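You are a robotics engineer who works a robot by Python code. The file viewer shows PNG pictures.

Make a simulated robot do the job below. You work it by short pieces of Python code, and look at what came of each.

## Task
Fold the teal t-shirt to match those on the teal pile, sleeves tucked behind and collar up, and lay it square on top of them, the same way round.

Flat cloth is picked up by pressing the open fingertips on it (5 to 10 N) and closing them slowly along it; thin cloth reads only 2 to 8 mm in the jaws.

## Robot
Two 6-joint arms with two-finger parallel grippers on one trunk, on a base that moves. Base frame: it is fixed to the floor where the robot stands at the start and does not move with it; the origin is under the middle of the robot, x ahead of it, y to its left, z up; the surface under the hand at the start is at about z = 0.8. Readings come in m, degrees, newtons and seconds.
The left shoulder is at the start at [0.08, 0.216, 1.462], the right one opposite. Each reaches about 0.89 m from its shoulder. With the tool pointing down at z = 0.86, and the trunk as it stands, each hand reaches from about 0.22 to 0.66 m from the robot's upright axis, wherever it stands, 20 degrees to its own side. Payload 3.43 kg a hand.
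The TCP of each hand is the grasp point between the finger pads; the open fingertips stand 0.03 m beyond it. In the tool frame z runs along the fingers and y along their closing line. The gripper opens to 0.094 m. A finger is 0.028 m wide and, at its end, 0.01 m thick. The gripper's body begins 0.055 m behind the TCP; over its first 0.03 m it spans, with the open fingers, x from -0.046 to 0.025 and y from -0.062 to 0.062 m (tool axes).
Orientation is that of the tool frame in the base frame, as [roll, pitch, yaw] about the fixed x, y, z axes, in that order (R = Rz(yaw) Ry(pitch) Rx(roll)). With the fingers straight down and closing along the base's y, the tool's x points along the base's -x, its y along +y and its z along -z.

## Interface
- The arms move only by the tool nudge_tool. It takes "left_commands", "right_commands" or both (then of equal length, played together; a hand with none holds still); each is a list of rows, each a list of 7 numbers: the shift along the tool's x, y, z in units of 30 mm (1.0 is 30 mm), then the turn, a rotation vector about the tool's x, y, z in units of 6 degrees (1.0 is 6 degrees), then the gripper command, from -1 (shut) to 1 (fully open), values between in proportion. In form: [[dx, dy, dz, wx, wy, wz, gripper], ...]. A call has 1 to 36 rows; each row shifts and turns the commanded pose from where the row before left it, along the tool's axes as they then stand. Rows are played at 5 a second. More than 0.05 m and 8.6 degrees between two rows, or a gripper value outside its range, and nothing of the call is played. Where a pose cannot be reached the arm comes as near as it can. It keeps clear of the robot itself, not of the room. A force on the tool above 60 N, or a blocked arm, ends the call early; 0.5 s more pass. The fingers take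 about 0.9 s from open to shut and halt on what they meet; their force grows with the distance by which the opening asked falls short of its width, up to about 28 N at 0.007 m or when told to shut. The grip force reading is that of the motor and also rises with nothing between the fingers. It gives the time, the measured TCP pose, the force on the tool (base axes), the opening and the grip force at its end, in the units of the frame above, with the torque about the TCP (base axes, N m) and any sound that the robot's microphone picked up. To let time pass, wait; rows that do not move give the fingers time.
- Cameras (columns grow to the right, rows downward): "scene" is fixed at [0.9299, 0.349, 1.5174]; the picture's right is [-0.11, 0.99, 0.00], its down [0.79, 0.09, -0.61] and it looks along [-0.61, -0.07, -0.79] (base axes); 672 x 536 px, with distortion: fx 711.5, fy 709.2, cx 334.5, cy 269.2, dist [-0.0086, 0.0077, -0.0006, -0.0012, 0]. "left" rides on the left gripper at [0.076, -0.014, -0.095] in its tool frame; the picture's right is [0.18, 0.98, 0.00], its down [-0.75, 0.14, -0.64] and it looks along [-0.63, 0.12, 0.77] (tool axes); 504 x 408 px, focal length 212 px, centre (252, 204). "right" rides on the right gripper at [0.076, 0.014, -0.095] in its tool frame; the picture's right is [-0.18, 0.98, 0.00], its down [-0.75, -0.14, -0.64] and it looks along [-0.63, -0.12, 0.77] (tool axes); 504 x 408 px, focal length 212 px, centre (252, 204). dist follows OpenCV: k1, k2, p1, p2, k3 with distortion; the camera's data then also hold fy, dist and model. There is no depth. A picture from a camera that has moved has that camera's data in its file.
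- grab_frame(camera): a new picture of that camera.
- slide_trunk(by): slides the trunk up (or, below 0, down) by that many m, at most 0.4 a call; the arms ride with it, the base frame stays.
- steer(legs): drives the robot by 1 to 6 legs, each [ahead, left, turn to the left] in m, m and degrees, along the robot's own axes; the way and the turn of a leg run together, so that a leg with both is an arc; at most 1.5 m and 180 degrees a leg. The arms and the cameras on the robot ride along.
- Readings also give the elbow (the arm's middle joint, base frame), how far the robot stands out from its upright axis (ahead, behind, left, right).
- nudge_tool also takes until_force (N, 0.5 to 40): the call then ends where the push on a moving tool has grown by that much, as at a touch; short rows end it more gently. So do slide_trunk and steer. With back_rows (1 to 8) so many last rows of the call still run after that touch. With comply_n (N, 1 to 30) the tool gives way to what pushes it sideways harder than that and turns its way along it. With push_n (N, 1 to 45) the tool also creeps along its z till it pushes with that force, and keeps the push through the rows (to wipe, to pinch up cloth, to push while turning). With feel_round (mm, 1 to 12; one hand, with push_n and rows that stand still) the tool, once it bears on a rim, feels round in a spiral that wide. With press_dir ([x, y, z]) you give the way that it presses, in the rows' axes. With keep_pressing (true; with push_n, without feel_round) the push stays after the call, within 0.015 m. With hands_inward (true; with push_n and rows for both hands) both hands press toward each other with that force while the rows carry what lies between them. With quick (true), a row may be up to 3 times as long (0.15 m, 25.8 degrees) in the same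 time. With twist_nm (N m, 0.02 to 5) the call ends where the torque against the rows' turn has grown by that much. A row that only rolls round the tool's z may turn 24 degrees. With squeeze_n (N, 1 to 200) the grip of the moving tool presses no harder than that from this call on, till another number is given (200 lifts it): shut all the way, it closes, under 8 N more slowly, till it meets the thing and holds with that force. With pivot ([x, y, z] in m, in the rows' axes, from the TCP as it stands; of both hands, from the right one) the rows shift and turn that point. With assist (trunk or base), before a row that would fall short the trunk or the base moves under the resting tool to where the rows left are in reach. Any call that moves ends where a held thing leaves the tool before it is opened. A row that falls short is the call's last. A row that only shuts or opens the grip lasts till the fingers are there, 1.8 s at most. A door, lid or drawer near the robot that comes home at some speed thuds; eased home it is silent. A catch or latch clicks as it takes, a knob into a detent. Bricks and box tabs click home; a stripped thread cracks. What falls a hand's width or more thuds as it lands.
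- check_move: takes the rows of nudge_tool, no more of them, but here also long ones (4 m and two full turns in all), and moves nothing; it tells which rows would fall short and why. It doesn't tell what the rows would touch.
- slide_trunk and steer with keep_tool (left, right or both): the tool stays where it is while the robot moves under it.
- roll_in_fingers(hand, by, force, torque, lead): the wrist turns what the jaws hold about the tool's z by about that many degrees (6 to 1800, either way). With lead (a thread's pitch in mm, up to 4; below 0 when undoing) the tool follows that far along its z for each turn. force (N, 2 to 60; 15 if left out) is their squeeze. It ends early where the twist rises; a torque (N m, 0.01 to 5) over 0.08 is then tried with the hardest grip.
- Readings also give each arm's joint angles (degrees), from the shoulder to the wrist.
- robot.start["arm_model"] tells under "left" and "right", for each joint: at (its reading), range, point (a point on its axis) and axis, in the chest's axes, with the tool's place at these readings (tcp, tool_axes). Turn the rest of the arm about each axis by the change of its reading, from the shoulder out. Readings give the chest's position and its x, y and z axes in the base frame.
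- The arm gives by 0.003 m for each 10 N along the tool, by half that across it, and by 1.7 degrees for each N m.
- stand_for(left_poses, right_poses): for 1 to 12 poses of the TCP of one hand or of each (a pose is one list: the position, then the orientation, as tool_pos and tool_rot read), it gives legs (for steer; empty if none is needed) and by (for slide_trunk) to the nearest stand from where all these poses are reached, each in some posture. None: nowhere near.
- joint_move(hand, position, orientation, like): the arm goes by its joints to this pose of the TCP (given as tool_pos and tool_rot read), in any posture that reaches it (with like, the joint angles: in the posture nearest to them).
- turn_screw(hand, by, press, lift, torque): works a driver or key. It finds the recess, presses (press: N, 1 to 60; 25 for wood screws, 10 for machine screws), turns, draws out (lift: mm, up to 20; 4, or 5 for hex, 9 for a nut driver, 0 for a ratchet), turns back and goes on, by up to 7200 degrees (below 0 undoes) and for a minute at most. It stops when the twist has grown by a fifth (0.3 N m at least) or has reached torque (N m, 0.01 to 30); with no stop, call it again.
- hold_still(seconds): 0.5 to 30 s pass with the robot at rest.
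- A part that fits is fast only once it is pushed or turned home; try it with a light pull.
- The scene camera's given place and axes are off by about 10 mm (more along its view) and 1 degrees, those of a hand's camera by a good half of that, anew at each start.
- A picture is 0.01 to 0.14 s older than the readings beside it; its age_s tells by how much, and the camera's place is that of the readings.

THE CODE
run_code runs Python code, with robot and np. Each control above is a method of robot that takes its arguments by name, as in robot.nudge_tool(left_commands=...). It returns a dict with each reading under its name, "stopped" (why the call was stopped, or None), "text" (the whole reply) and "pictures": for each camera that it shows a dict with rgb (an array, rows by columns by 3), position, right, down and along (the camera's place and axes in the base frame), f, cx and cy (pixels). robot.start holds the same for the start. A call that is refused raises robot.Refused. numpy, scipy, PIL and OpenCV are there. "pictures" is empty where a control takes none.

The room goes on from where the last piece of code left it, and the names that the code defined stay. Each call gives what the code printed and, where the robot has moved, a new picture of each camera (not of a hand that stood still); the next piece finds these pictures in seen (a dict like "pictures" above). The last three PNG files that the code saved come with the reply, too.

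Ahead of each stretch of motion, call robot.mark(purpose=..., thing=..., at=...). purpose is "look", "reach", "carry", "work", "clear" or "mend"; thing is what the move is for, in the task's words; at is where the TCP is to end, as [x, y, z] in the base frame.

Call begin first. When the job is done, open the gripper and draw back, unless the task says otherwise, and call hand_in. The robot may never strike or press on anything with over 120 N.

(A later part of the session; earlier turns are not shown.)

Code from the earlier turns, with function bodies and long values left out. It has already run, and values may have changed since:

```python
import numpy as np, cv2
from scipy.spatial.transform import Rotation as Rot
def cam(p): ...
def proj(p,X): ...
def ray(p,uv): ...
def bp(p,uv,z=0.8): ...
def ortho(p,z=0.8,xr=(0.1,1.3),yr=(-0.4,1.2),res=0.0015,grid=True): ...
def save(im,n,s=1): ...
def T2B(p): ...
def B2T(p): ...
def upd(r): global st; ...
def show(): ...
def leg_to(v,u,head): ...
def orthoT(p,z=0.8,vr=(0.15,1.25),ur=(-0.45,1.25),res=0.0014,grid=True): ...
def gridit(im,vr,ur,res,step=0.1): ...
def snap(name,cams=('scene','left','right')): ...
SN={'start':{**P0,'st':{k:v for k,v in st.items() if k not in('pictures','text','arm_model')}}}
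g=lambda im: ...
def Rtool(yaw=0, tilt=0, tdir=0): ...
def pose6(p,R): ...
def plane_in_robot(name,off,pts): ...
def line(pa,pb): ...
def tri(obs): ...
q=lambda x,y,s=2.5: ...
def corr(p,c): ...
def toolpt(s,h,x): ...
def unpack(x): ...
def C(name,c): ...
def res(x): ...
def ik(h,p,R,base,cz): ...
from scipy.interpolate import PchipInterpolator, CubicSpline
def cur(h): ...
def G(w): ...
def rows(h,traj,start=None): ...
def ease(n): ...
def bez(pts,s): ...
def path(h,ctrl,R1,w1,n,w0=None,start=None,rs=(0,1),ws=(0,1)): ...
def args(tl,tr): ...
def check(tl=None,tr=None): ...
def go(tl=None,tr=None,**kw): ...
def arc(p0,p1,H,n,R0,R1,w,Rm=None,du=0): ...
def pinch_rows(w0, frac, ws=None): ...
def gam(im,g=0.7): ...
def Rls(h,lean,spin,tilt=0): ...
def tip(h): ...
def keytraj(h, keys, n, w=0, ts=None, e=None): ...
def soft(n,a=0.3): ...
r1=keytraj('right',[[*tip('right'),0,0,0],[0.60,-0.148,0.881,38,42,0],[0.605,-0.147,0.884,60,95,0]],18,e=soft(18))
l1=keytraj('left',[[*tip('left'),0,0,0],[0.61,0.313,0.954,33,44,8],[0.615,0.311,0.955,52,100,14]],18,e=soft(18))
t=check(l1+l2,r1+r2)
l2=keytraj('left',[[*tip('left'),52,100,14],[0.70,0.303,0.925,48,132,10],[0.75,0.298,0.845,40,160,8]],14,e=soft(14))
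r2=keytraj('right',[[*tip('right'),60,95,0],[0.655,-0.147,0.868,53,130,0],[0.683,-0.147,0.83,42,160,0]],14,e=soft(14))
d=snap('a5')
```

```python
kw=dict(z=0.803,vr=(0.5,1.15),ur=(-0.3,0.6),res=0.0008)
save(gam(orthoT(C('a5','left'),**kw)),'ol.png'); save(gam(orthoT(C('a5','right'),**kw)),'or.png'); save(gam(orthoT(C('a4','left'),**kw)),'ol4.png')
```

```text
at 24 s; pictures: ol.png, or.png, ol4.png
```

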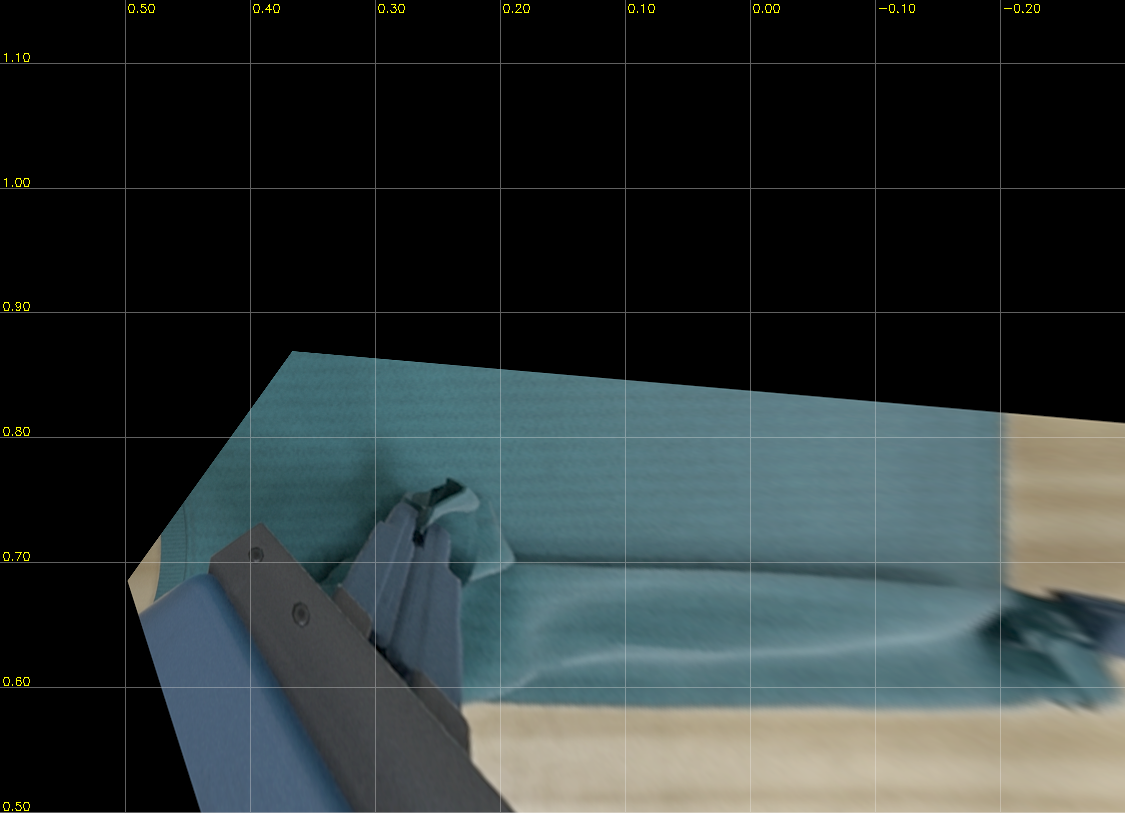

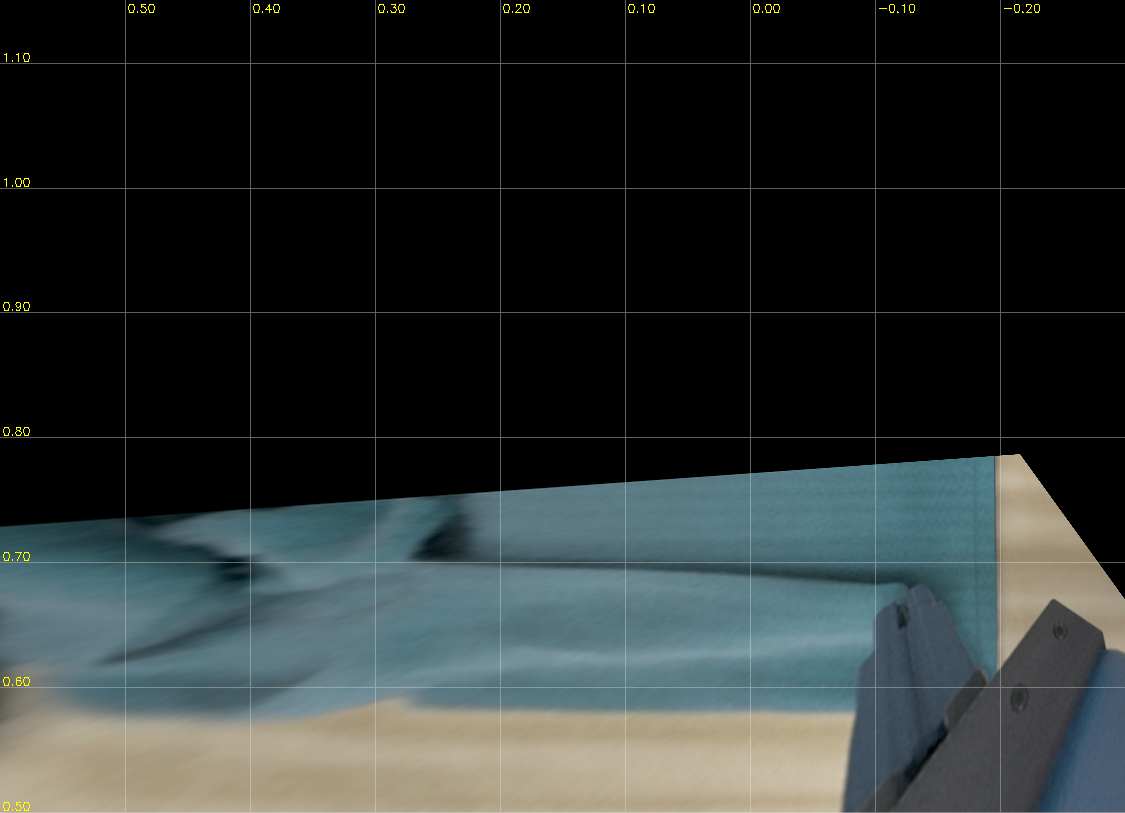

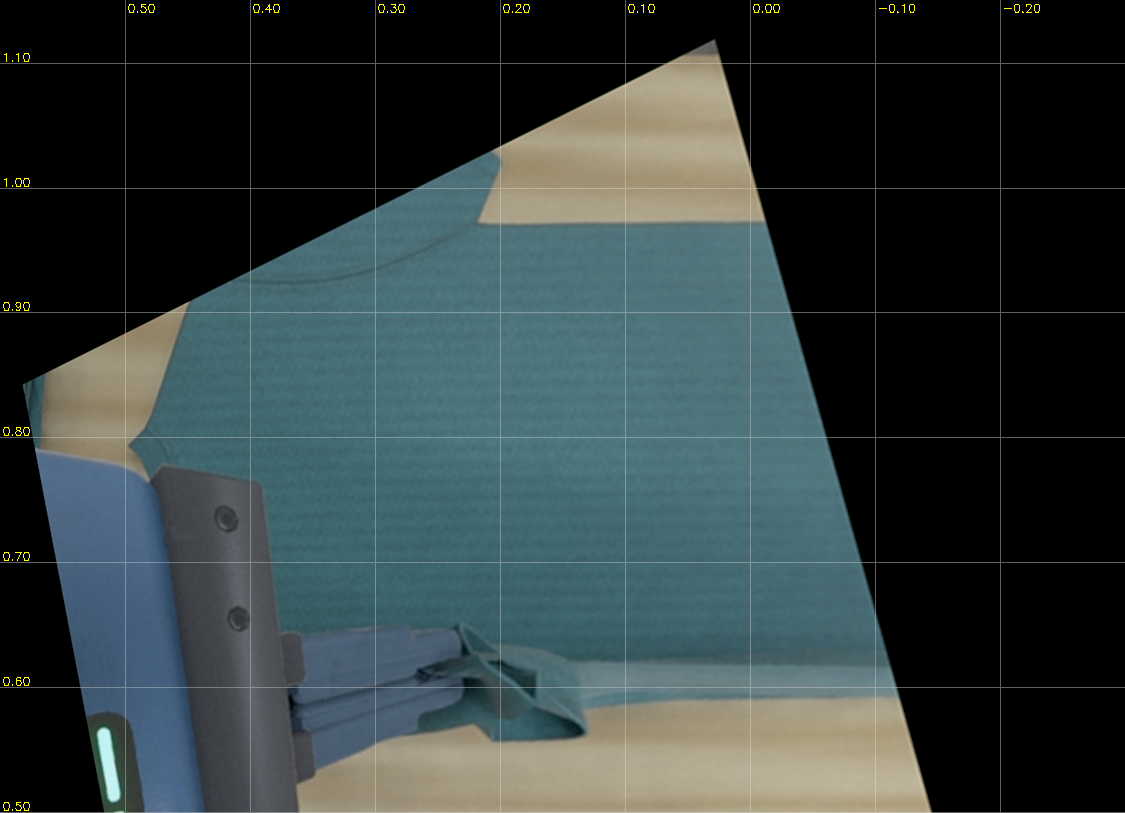

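```python
l3=keytraj('left',[[*tip('left'),40,160,8],[0.715,0.303,0.878,44,150,8],[0.675,0.31,0.885,47,145,8],[0.685,0.316,0.86,47,155,8],[0.705,0.32,0.835,47,163,8]],12)
r3=keytraj('right',[[*tip('right'),42,160,0],[0.668,-0.147,0.842,43,156,0],[0.652,-0.147,0.846,44,154,0],[0.656,-0.147,0.837,44,160,0],[0.664,-0.147,0.826,44,168,0]],12)
t=check(l3,r3)
if 'every row' in t:
    robot.mark(purpose='work',thing='teal t-shirt, set the near fold to the width of the pile',at=T2B(l3[-1][0]).tolist())
    r=go(l3,r3); show()
    d=snap('a6'); save(gam(d['scene']['rgb']),'s.png',2); save(gam(orthoT(C('a6','scene'),z=0.808,vr=(0.45,0.9),ur=(-0.3,0.6),res=0.0008)),'os.png')
```

```text
left_commands 12 max step 0.022 m 5.3 deg
right_commands 12 max step 0.009 m 3.2 deg
every row is in reach
left T [0.7019 0.3417 0.8547] z [ 0.09 -0.73 -0.68] y [-0.38 -0.65  0.65] F [-2.0, -0.5, 1.1] w 0.0043 gf 8.1 q [23.1, 18.6, 0.0, 52.7, 45.2, -88.4, 128.2] elb [0.416 0.379 1.13 ]
right T [ 0.6642 -0.1672  0.8474] z [-0.    0.7  -0.72] y [ 0.21 -0.7  -0.68] F [-1.2, 0.4, -1.0] w 0.004 gf 9.7 q [27.1, 17.3, 0.0, 54.9, 38.4, -94.8, 136.2] elb [ 0.405 -0.177  1.127]
base T [0.1981 0.1025] 24.2 chest [0.1978 0.1039 1.4618] [-0.793, 0.047] out [0.6, 0.36, 0.45, 0.48] t 26.5
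at 27 s; pictures: scene, right, left, s.png, os.png
```

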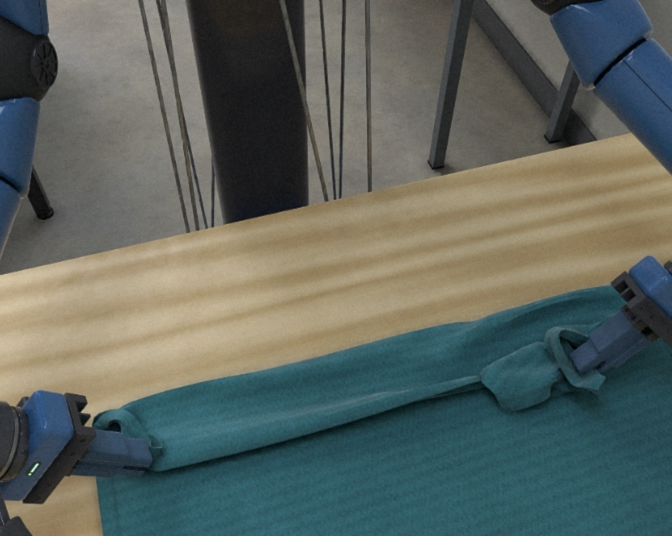

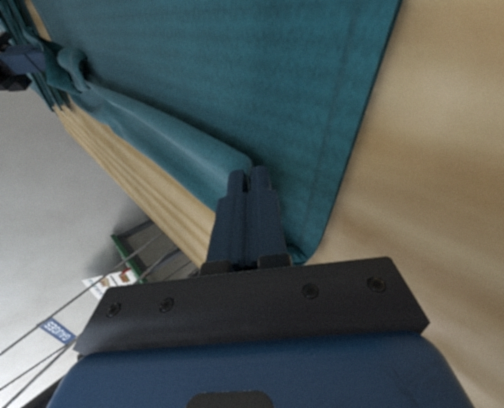

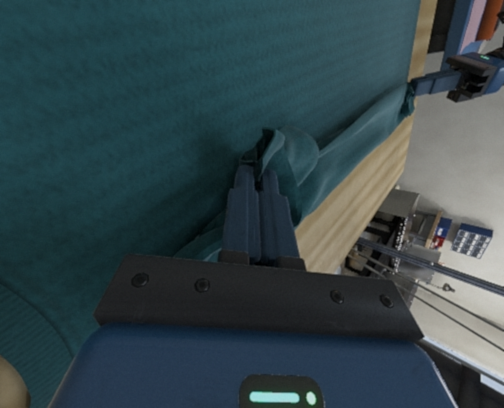

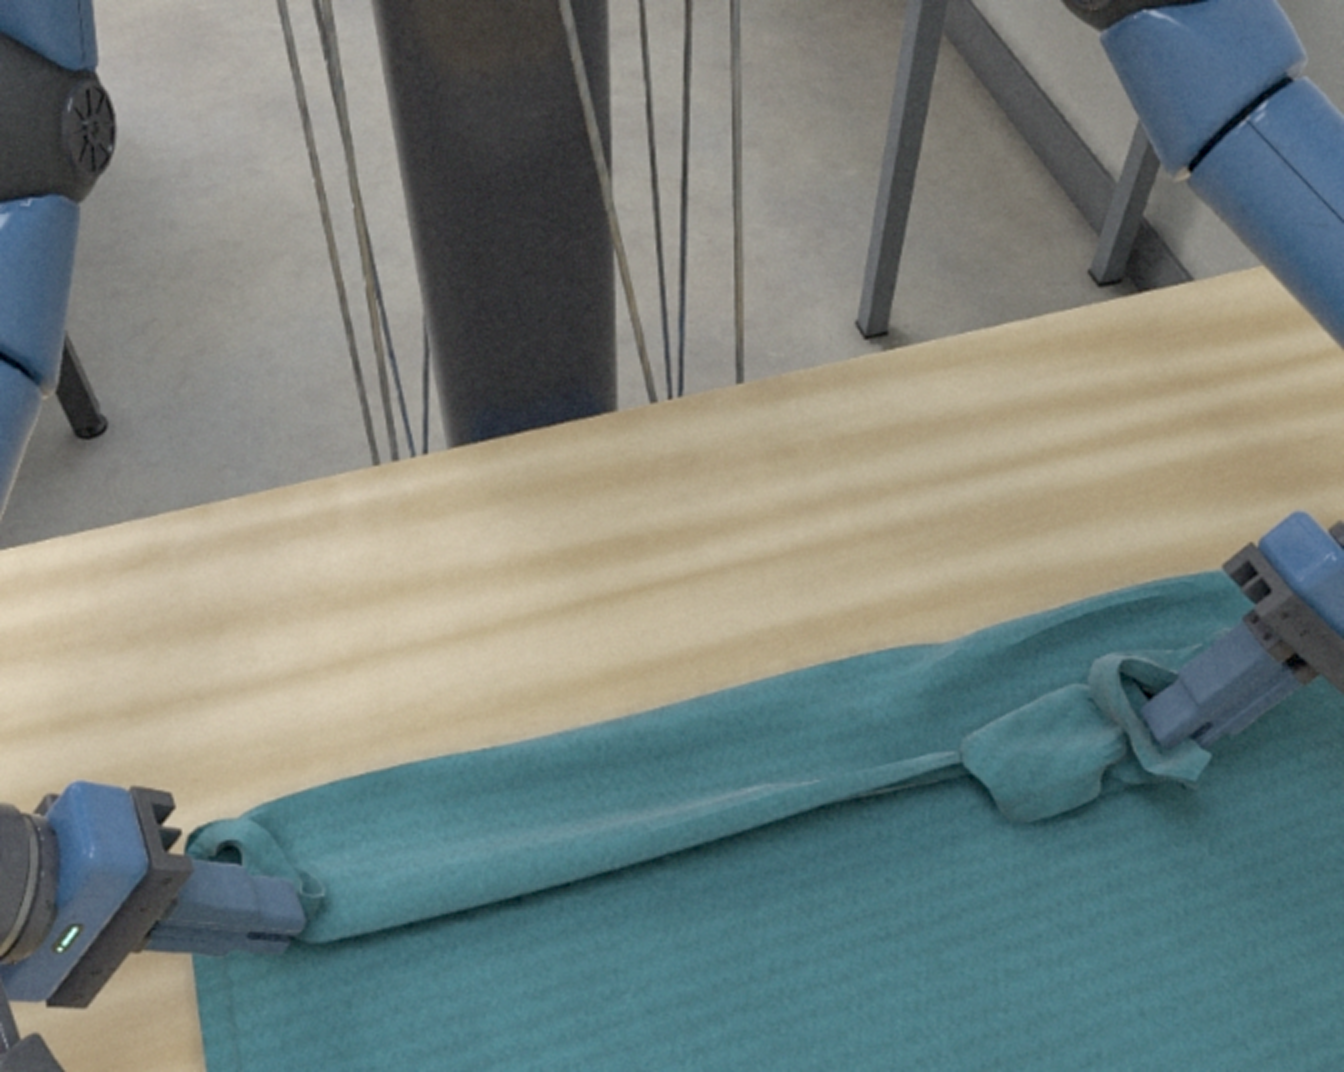

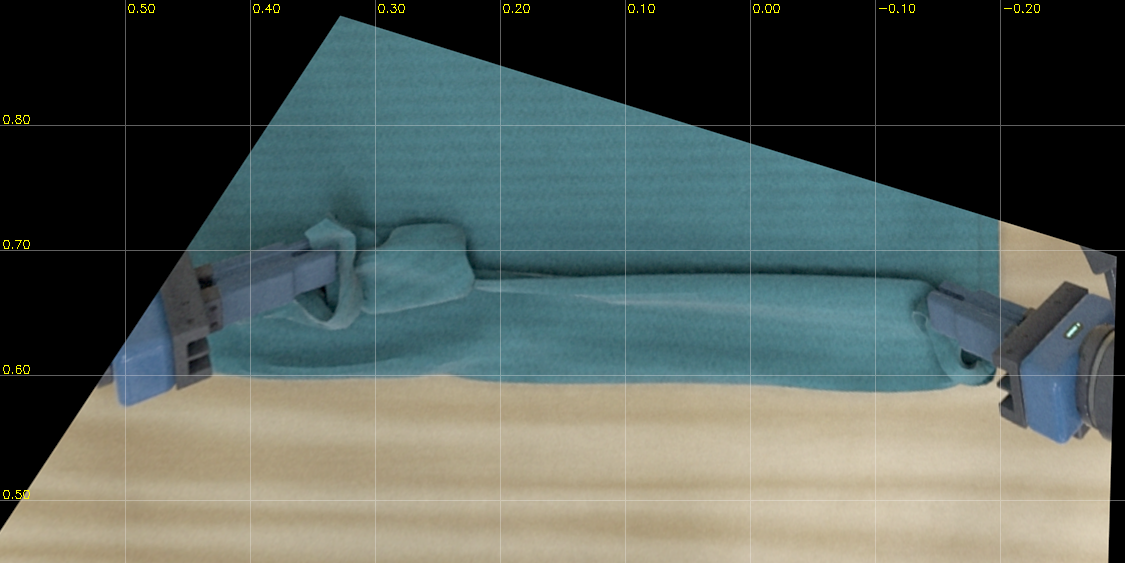

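```python
l4=keytraj('left',[[*tip('left'),47,163,8],[0.73,0.319,0.838,46,163,8],[0.752,0.318,0.832,45,165,8]],5)
r4=keytraj('right',[[*tip('right'),44,168,0],[0.667,-0.147,0.826,44,168,0],[0.670,-0.147,0.825,44,168,0]],5)
def hold(tr,n,w): return [(tr[-1][0],tr[-1][1],w)]*n
l5=hold(l4,3,0.026)+keytraj('left',[[0.752,0.318,0.832,45,165,8],[0.752,0.35,0.848,45,160,8],[0.74,0.375,0.89,42,150,8]],6,w=0.026)
r5=hold(r4,3,0.026)+keytraj('right',[[0.670,-0.147,0.825,44,168,0],[0.670,-0.185,0.836,44,163,0],[0.665,-0.215,0.875,42,152,0]],6,w=0.026)
t=check(l4+l5,r4+r5)
if 'every row' in t:
    robot.mark(purpose='work',thing='teal t-shirt, draw the near sleeve flat',at=T2B(l4[-1][0]).tolist())
    r=go(l4,r4)
    robot.mark(purpose='clear',thing='teal t-shirt, near side',at=T2B(l5[-1][0]).tolist())
    r=go(l5,r5); show()
    d=snap('a7'); save(gam(d['scene']['rgb']),'s.png',2); save(gam(orthoT(C('a7','scene'),z=0.806,vr=(0.45,0.9),ur=(-0.3,0.6),res=0.0008)),'os.png')
```

```text
left_commands 14 max step 0.020 m 4.0 deg
right_commands 14 max step 0.019 m 4.3 deg
every row is in reach
left T [0.7361 0.3955 0.9118] z [ 0.11 -0.67 -0.73] y [-0.58 -0.64  0.5 ] F [-1.2, 0.1, 0.5] w 0.0262 gf 0.0 q [26.1, 23.2, 0.0, 58.8, 40.6, -95.5, 119.8] elb [0.436 0.397 1.144]
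right T [ 0.6644 -0.2359  0.8972] z [ 0.    0.67 -0.74] y [ 0.47 -0.66 -0.59] F [-1.0, -0.1, -1.2] w 0.026 gf 0.1 q [34.1, 19.9, 0.0, 61.5, 35.2, -104.9, 120.2] elb [ 0.408 -0.2    1.134]
base T [0.1981 0.1025] 24.2 chest [0.1974 0.1038 1.4618] [-0.793, 0.047] out [0.62, 0.36, 0.49, 0.54] t 30.3
at 30 s; pictures: scene, right, left, s.png, os.png
```

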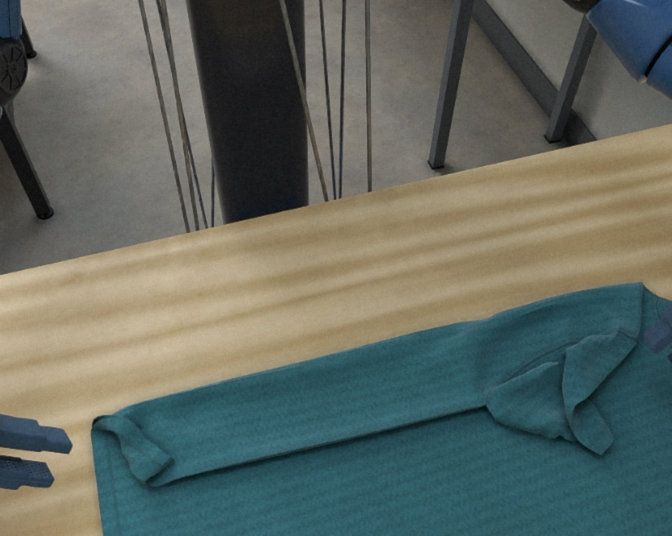

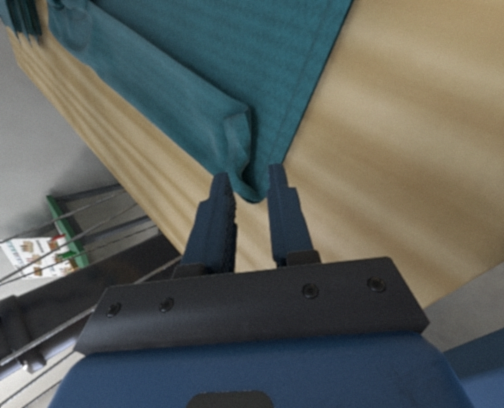

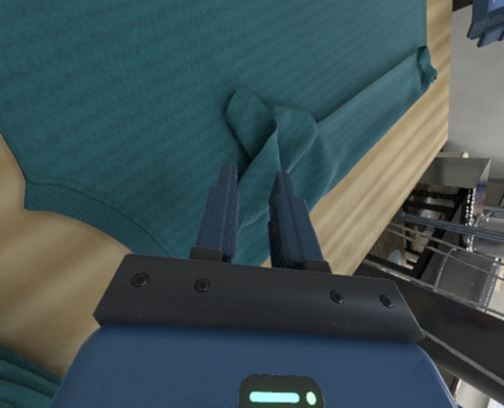

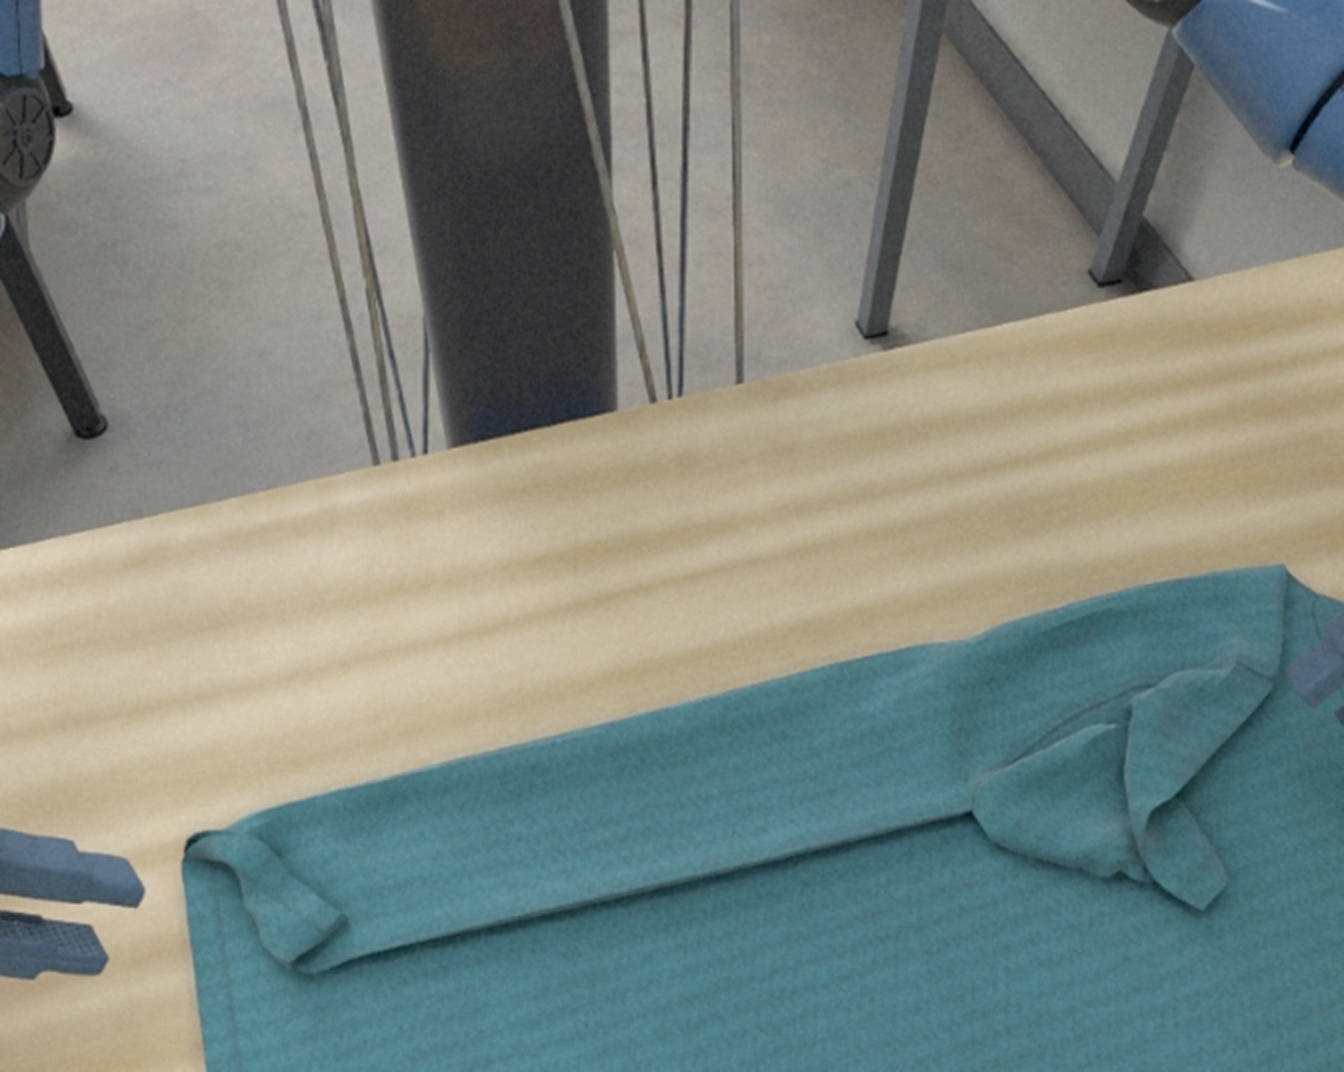

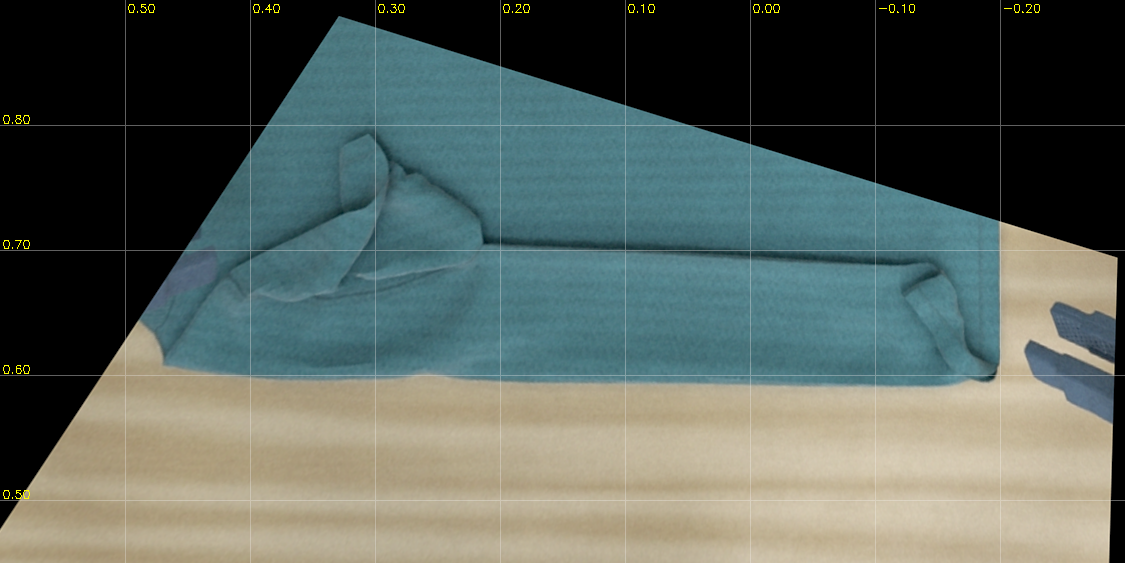

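```python
save(gam(d['left']['rgb'][30:290,130:460]),'l.png',4); save(gam(d['right']['rgb'][0:260,40:370]),'r.png',4); save(gam(d['scene']['rgb'][260:480,440:672]),'s.png',5)
```

```text
at 30 s; pictures: l.png, r.png, s.png
```

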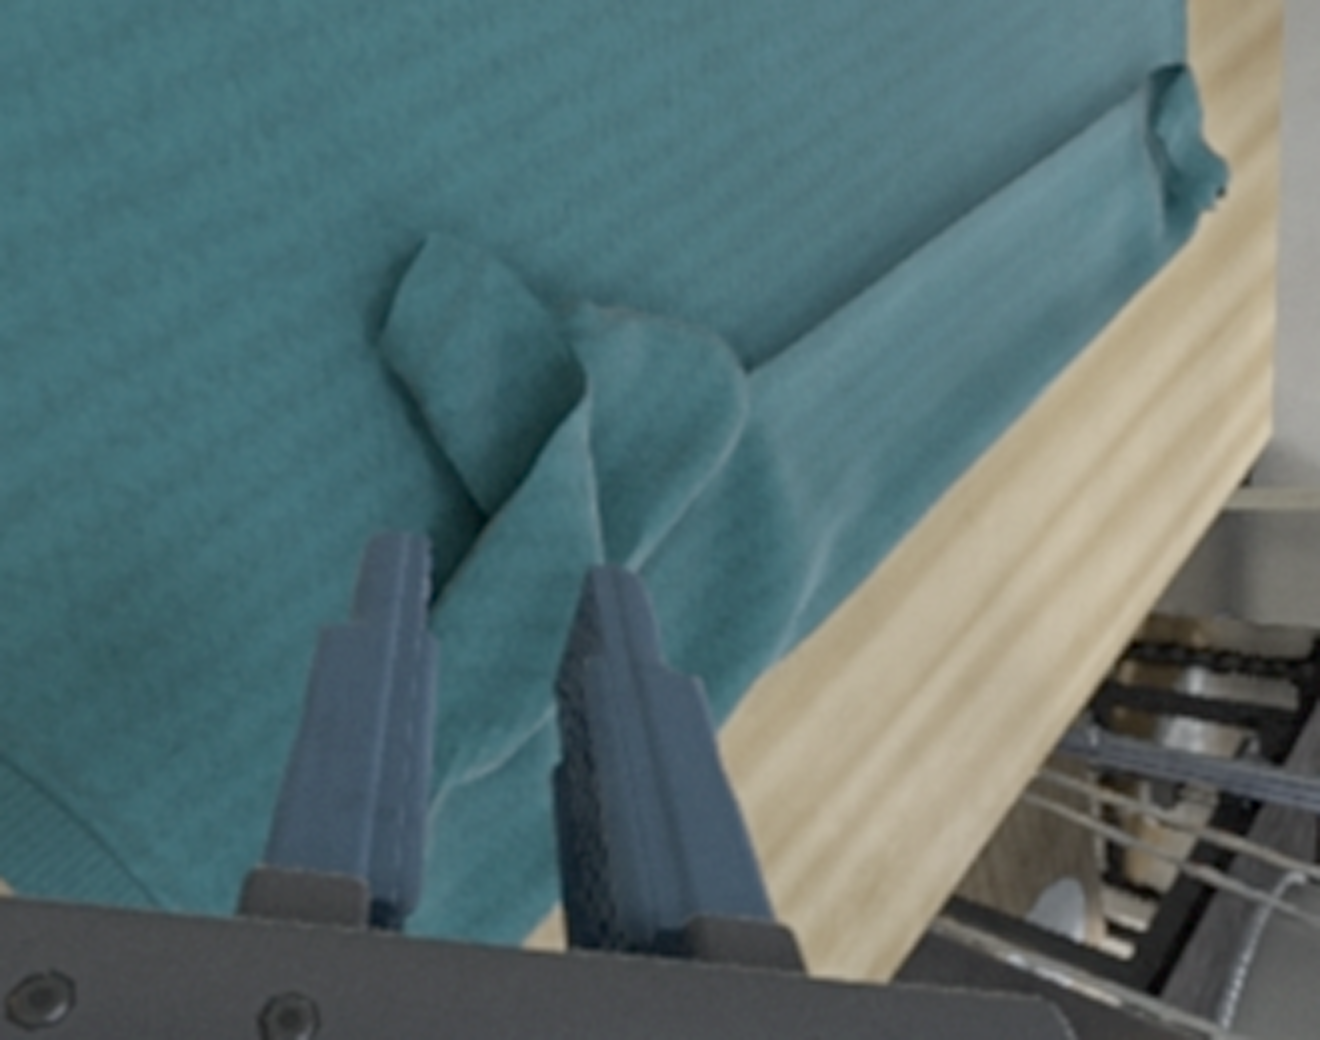

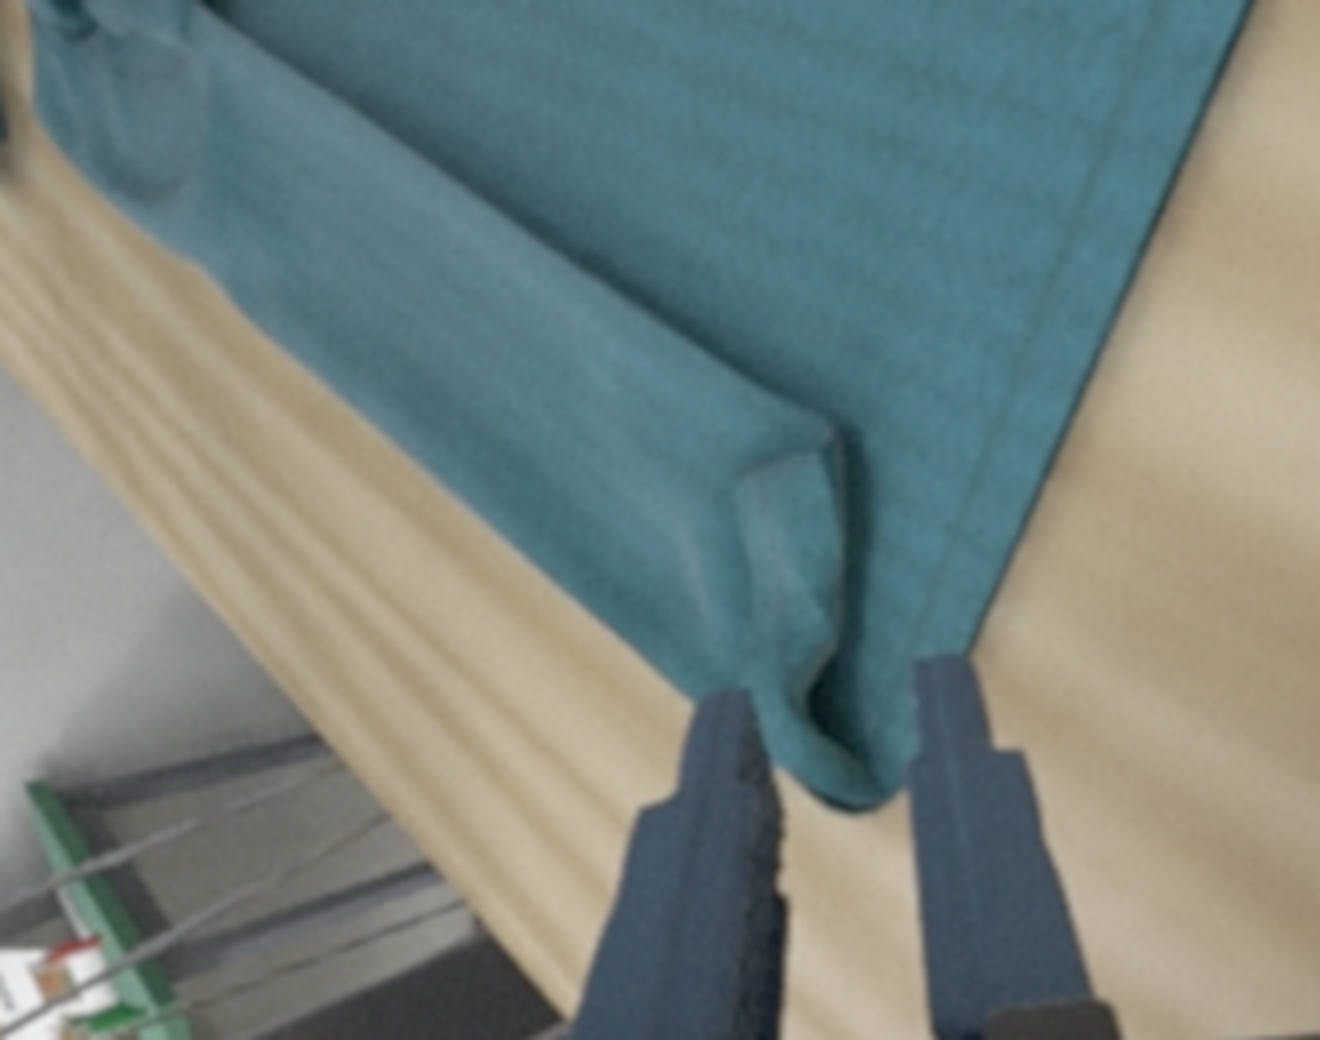

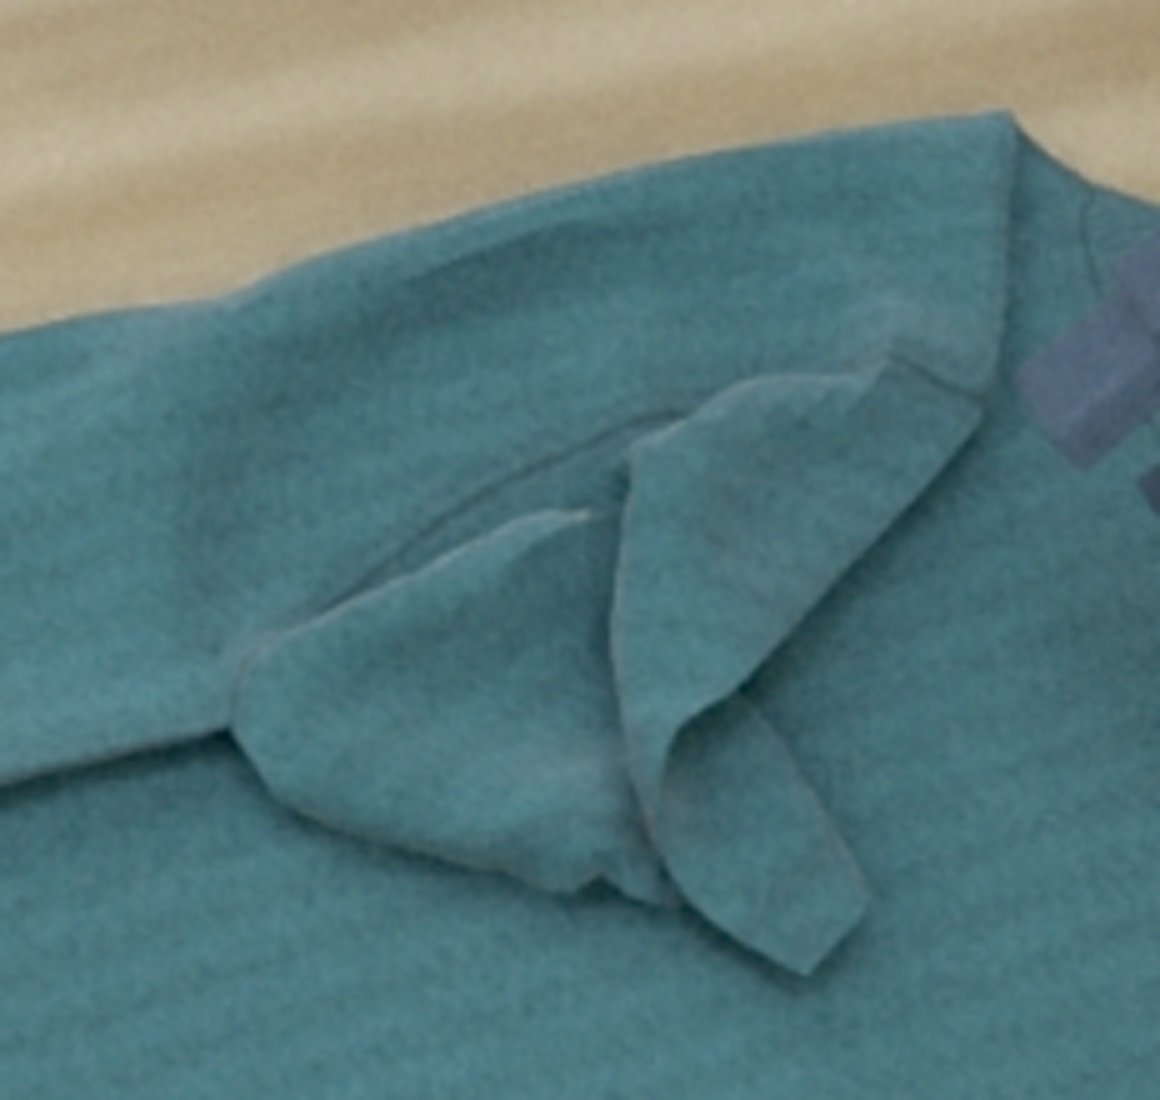

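```python
La,Ra,Sa=C('a7','left'),C('a7','right'),C('a7','scene')
ql=lambda x,y:np.array(q(x,y,4))+[130,30]; qs=lambda x,y:np.array(q(x,y,5))+[440,260]; qr=lambda x,y:np.array(q(x,y,4))+[40,0]
print('tip',tri([(La,ql(430,236)),(Sa,qs(808,975))]))
print('tip2',tri([(La,ql(377,340)),(Sa,qs(870,905))]))
print('ridge',tri([(La,ql(586,392)),(Sa,qs(668,750))]))
print('pit',tri([(La,ql(748,372)),(Sa,qs(232,730))]))
print('zfold',tri([(La,ql(450,785)),(Sa,qs(735,385))]))
print('dogear',tri([(Ra,qr(735,485)),(Sa,q(345,917,2))]))
print('flapcorner',tri([(Ra,qr(835,428)),(Sa,q(305,973,2))]))
print('floor legs right cam',B2T(bp(C('start','right'),[q(215,513),q(275,530)],0)))
print('floor legs scene',B2T(bp(C('s1','scene'),[(45,216),(29,56),(437,167),(552,141)],0)))
La1=C('a2','left')
print('table legs',B2T(bp(La1,[q(138,72,2),q(857,225,2)],0)))
for z in (0.1,0.2,0.3): print('base outline',z,(B2T(bp(La1,[q(x,y,2) for x,y in ((115,5),(190,85),(290,130),(430,155),(520,138),(575,85),(595,10))],z))[:,:2]-[0.198,0.1025]).round(2).tolist())
save(gam(orthoT(C('start','right'),z=0.0,vr=(-0.3,1.3),ur=(-2.0,0.2),res=0.002)),'or.png')
save(gam(SN['a7']['left']['rgb']),'l.png',2.5)
```

```text
tip (array([0.7942, 0.3014, 0.8148]), [0.0015, 0.0015])
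tip2 (array([0.7811, 0.3252, 0.8087]), [0.003, 0.003])
ridge (array([0.7456, 0.2895, 0.8338]), [0.0026, 0.0026])
pit (array([0.7102, 0.2095, 0.8186]), [0.0007, 0.0007])
zfold (array([0.6562, 0.3682, 0.7998]), [0.0004, 0.0004])
dogear (array([ 0.6667, -0.121 ,  0.8161]), [0.0029, 0.0029])
flapcorner (array([ 0.6902, -0.145 ,  0.8127]), [0.0014, 0.0014])
floor legs right cam [[ 0.5903 -1.5388  0.    ]
 [ 0.7182 -1.4606  0.    ]]
floor legs scene [[-0.5183 -0.4192 -0.    ]
 [-1.2854 -0.424   0.    ]
 [-0.3815  0.7132  0.    ]
 [-0.3846  1.101   0.    ]]
table legs [[ 0.4505 -0.3163  0.    ]
 [ 0.4516  1.0754  0.    ]]
base outline 0.1 [[0.16, -0.36], [0.24, -0.28], [0.27, -0.14], [0.27, 0.09], [0.22, 0.24], [0.13, 0.31], [0.04, 0.31]]
base outline 0.2 [[0.16, -0.29], [0.22, -0.22], [0.25, -0.1], [0.25, 0.1], [0.2, 0.23], [0.13, 0.29], [0.05, 0.29]]
base outline 0.3 [[0.15, -0.23], [0.21, -0.17], [0.23, -0.06], [0.23, 0.11], [0.19, 0.22], [0.13, 0.28], [0.06, 0.28]]
at 30 s; pictures: or.png, l.png
```

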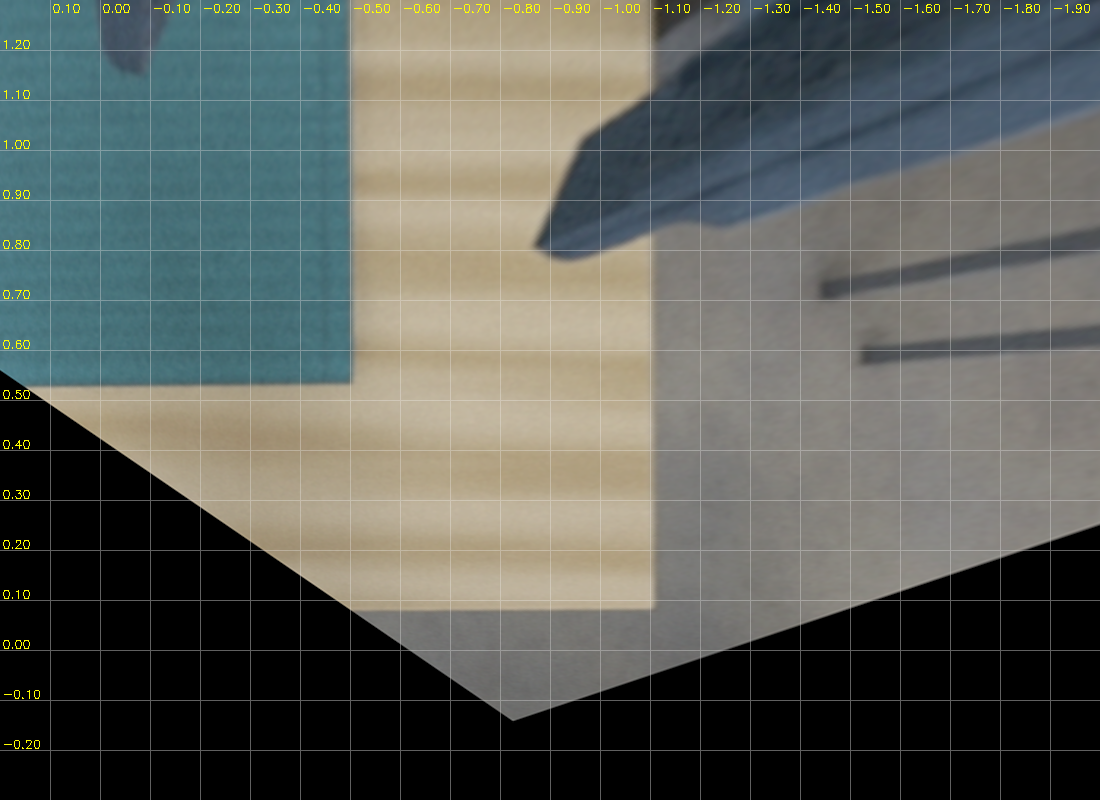

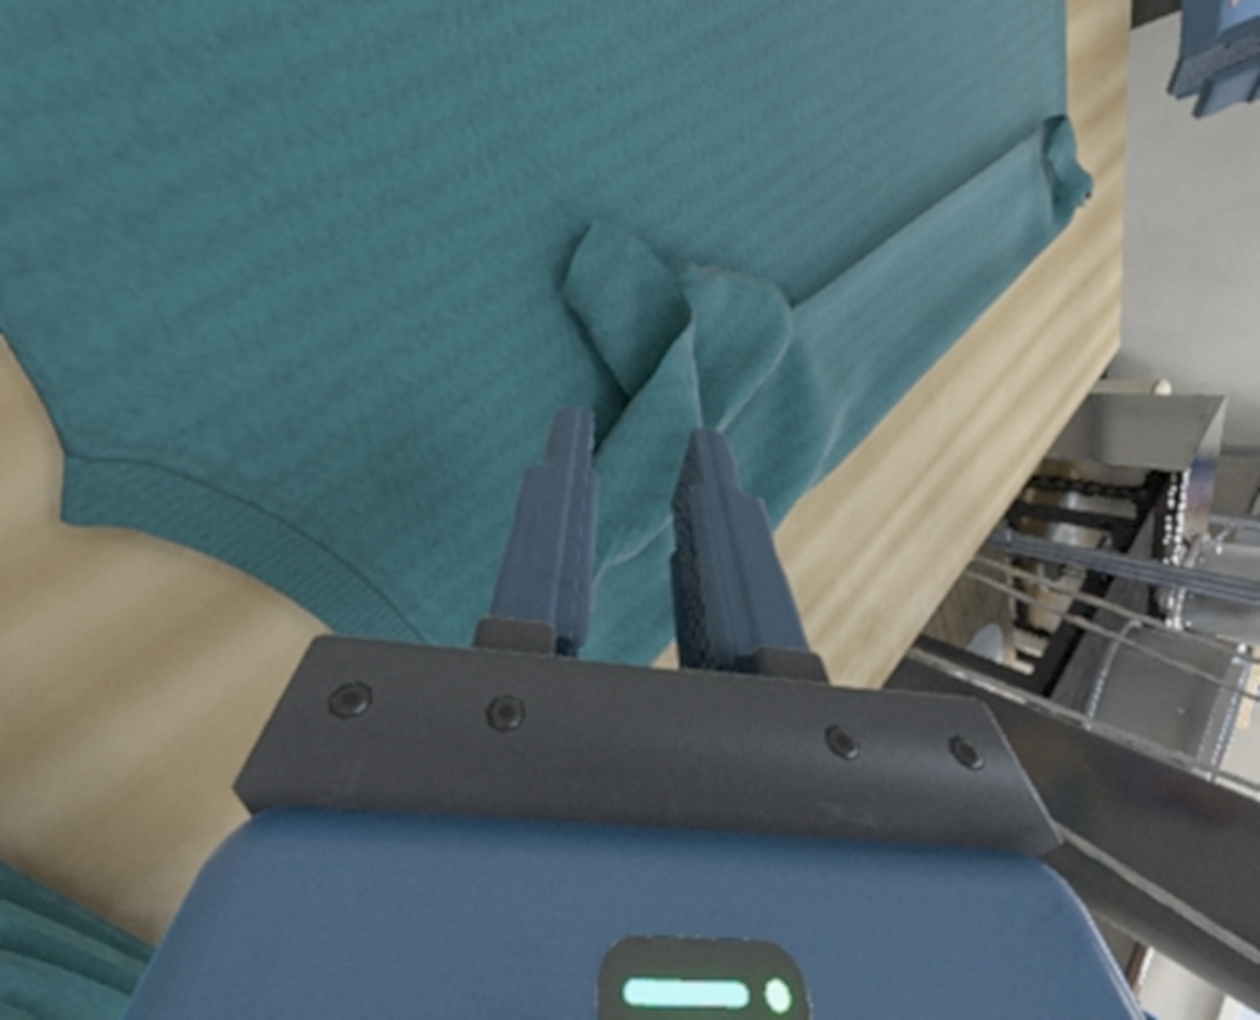

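```python
def keyw(h,keys,n,ts=None,e=None):
    K=np.array(keys,float); ts=np.linspace(0,1,len(K)) if ts is None else ts
    f=PchipInterpolator(ts,K); out=[]
    for s in (soft(n,0.4) if e is None else e):
        k=f(min(s,1)); R=Rls(h,*k[3:6]); out.append((k[:3]-0.03*R[:,2],R,float(k[6])))
    return out
l6=keyw('left',[[*tip('left'),42,150,8,0.026],[0.765,0.345,0.885,22,122,4,0.03],[0.785,0.312,0.86,5,97,0,0.036],[0.786,0.31,0.83,0,90,0,0.036],[0.786,0.31,0.8042,0,90,0,0.036]],22,ts=[0,0.3,0.6,0.8,1])
r6=keyw('right',[[*tip('right'),42,152,0,0.026],[0.667,-0.15,0.87,22,122,0,0.02],[0.668,-0.095,0.835,3,94,0,0.016],[0.668,-0.105,0.8085,0,90,0,0.016],[0.67,-0.15,0.808,0,90,0,0.016],[0.672,-0.20,0.810,0,90,0,0.016]],22,ts=[0,0.25,0.5,0.64,0.82,1])
t=check(l6,r6)
if 'every row' in t:
    robot.mark(purpose='mend',thing='teal t-shirt, rumpled near sleeve and turned-back hem corner',at=T2B(l6[-1][0]).tolist())
    r=go(l6,r6); show()
    d=snap('a8'); save(gam(d['scene']['rgb']),'s.png',2); save(gam(d['left']['rgb']),'l.png',2); save(gam(d['right']['rgb']),'r.png',2)
```

```text
left_commands 22 max step 0.011 m 6.0 deg
right_commands 22 max step 0.019 m 8.3 deg
every row is in reach
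left T [0.7872 0.3102 0.836 ] z [-0. -0. -1.] y [-1. -0.  0.] F [-0.1, 0.0, 5.5] w 0.0365 gf 0.6 q [-1.0, 31.0, 0.0, 41.8, 0.0, -72.9, 91.2] elb [0.495 0.315 1.17 ]
right T [ 0.6718 -0.2     0.8398] z [ 0.  0. -1.] y [ 1. -0. -0.] F [-0.9, -1.3, -1.4] w 0.015 gf 0.0 q [12.6, 8.7, 0.0, 76.3, 0.2, -85.0, 77.5] elb [ 0.367 -0.132  1.109]
base T [0.1981 0.1025] 24.2 chest [0.1968 0.1035 1.4619] [-0.793, 0.047] out [0.64, 0.36, 0.35, 0.35] t 35.1
at 35 s; pictures: scene, right, left, s.png, l.png, r.png
```

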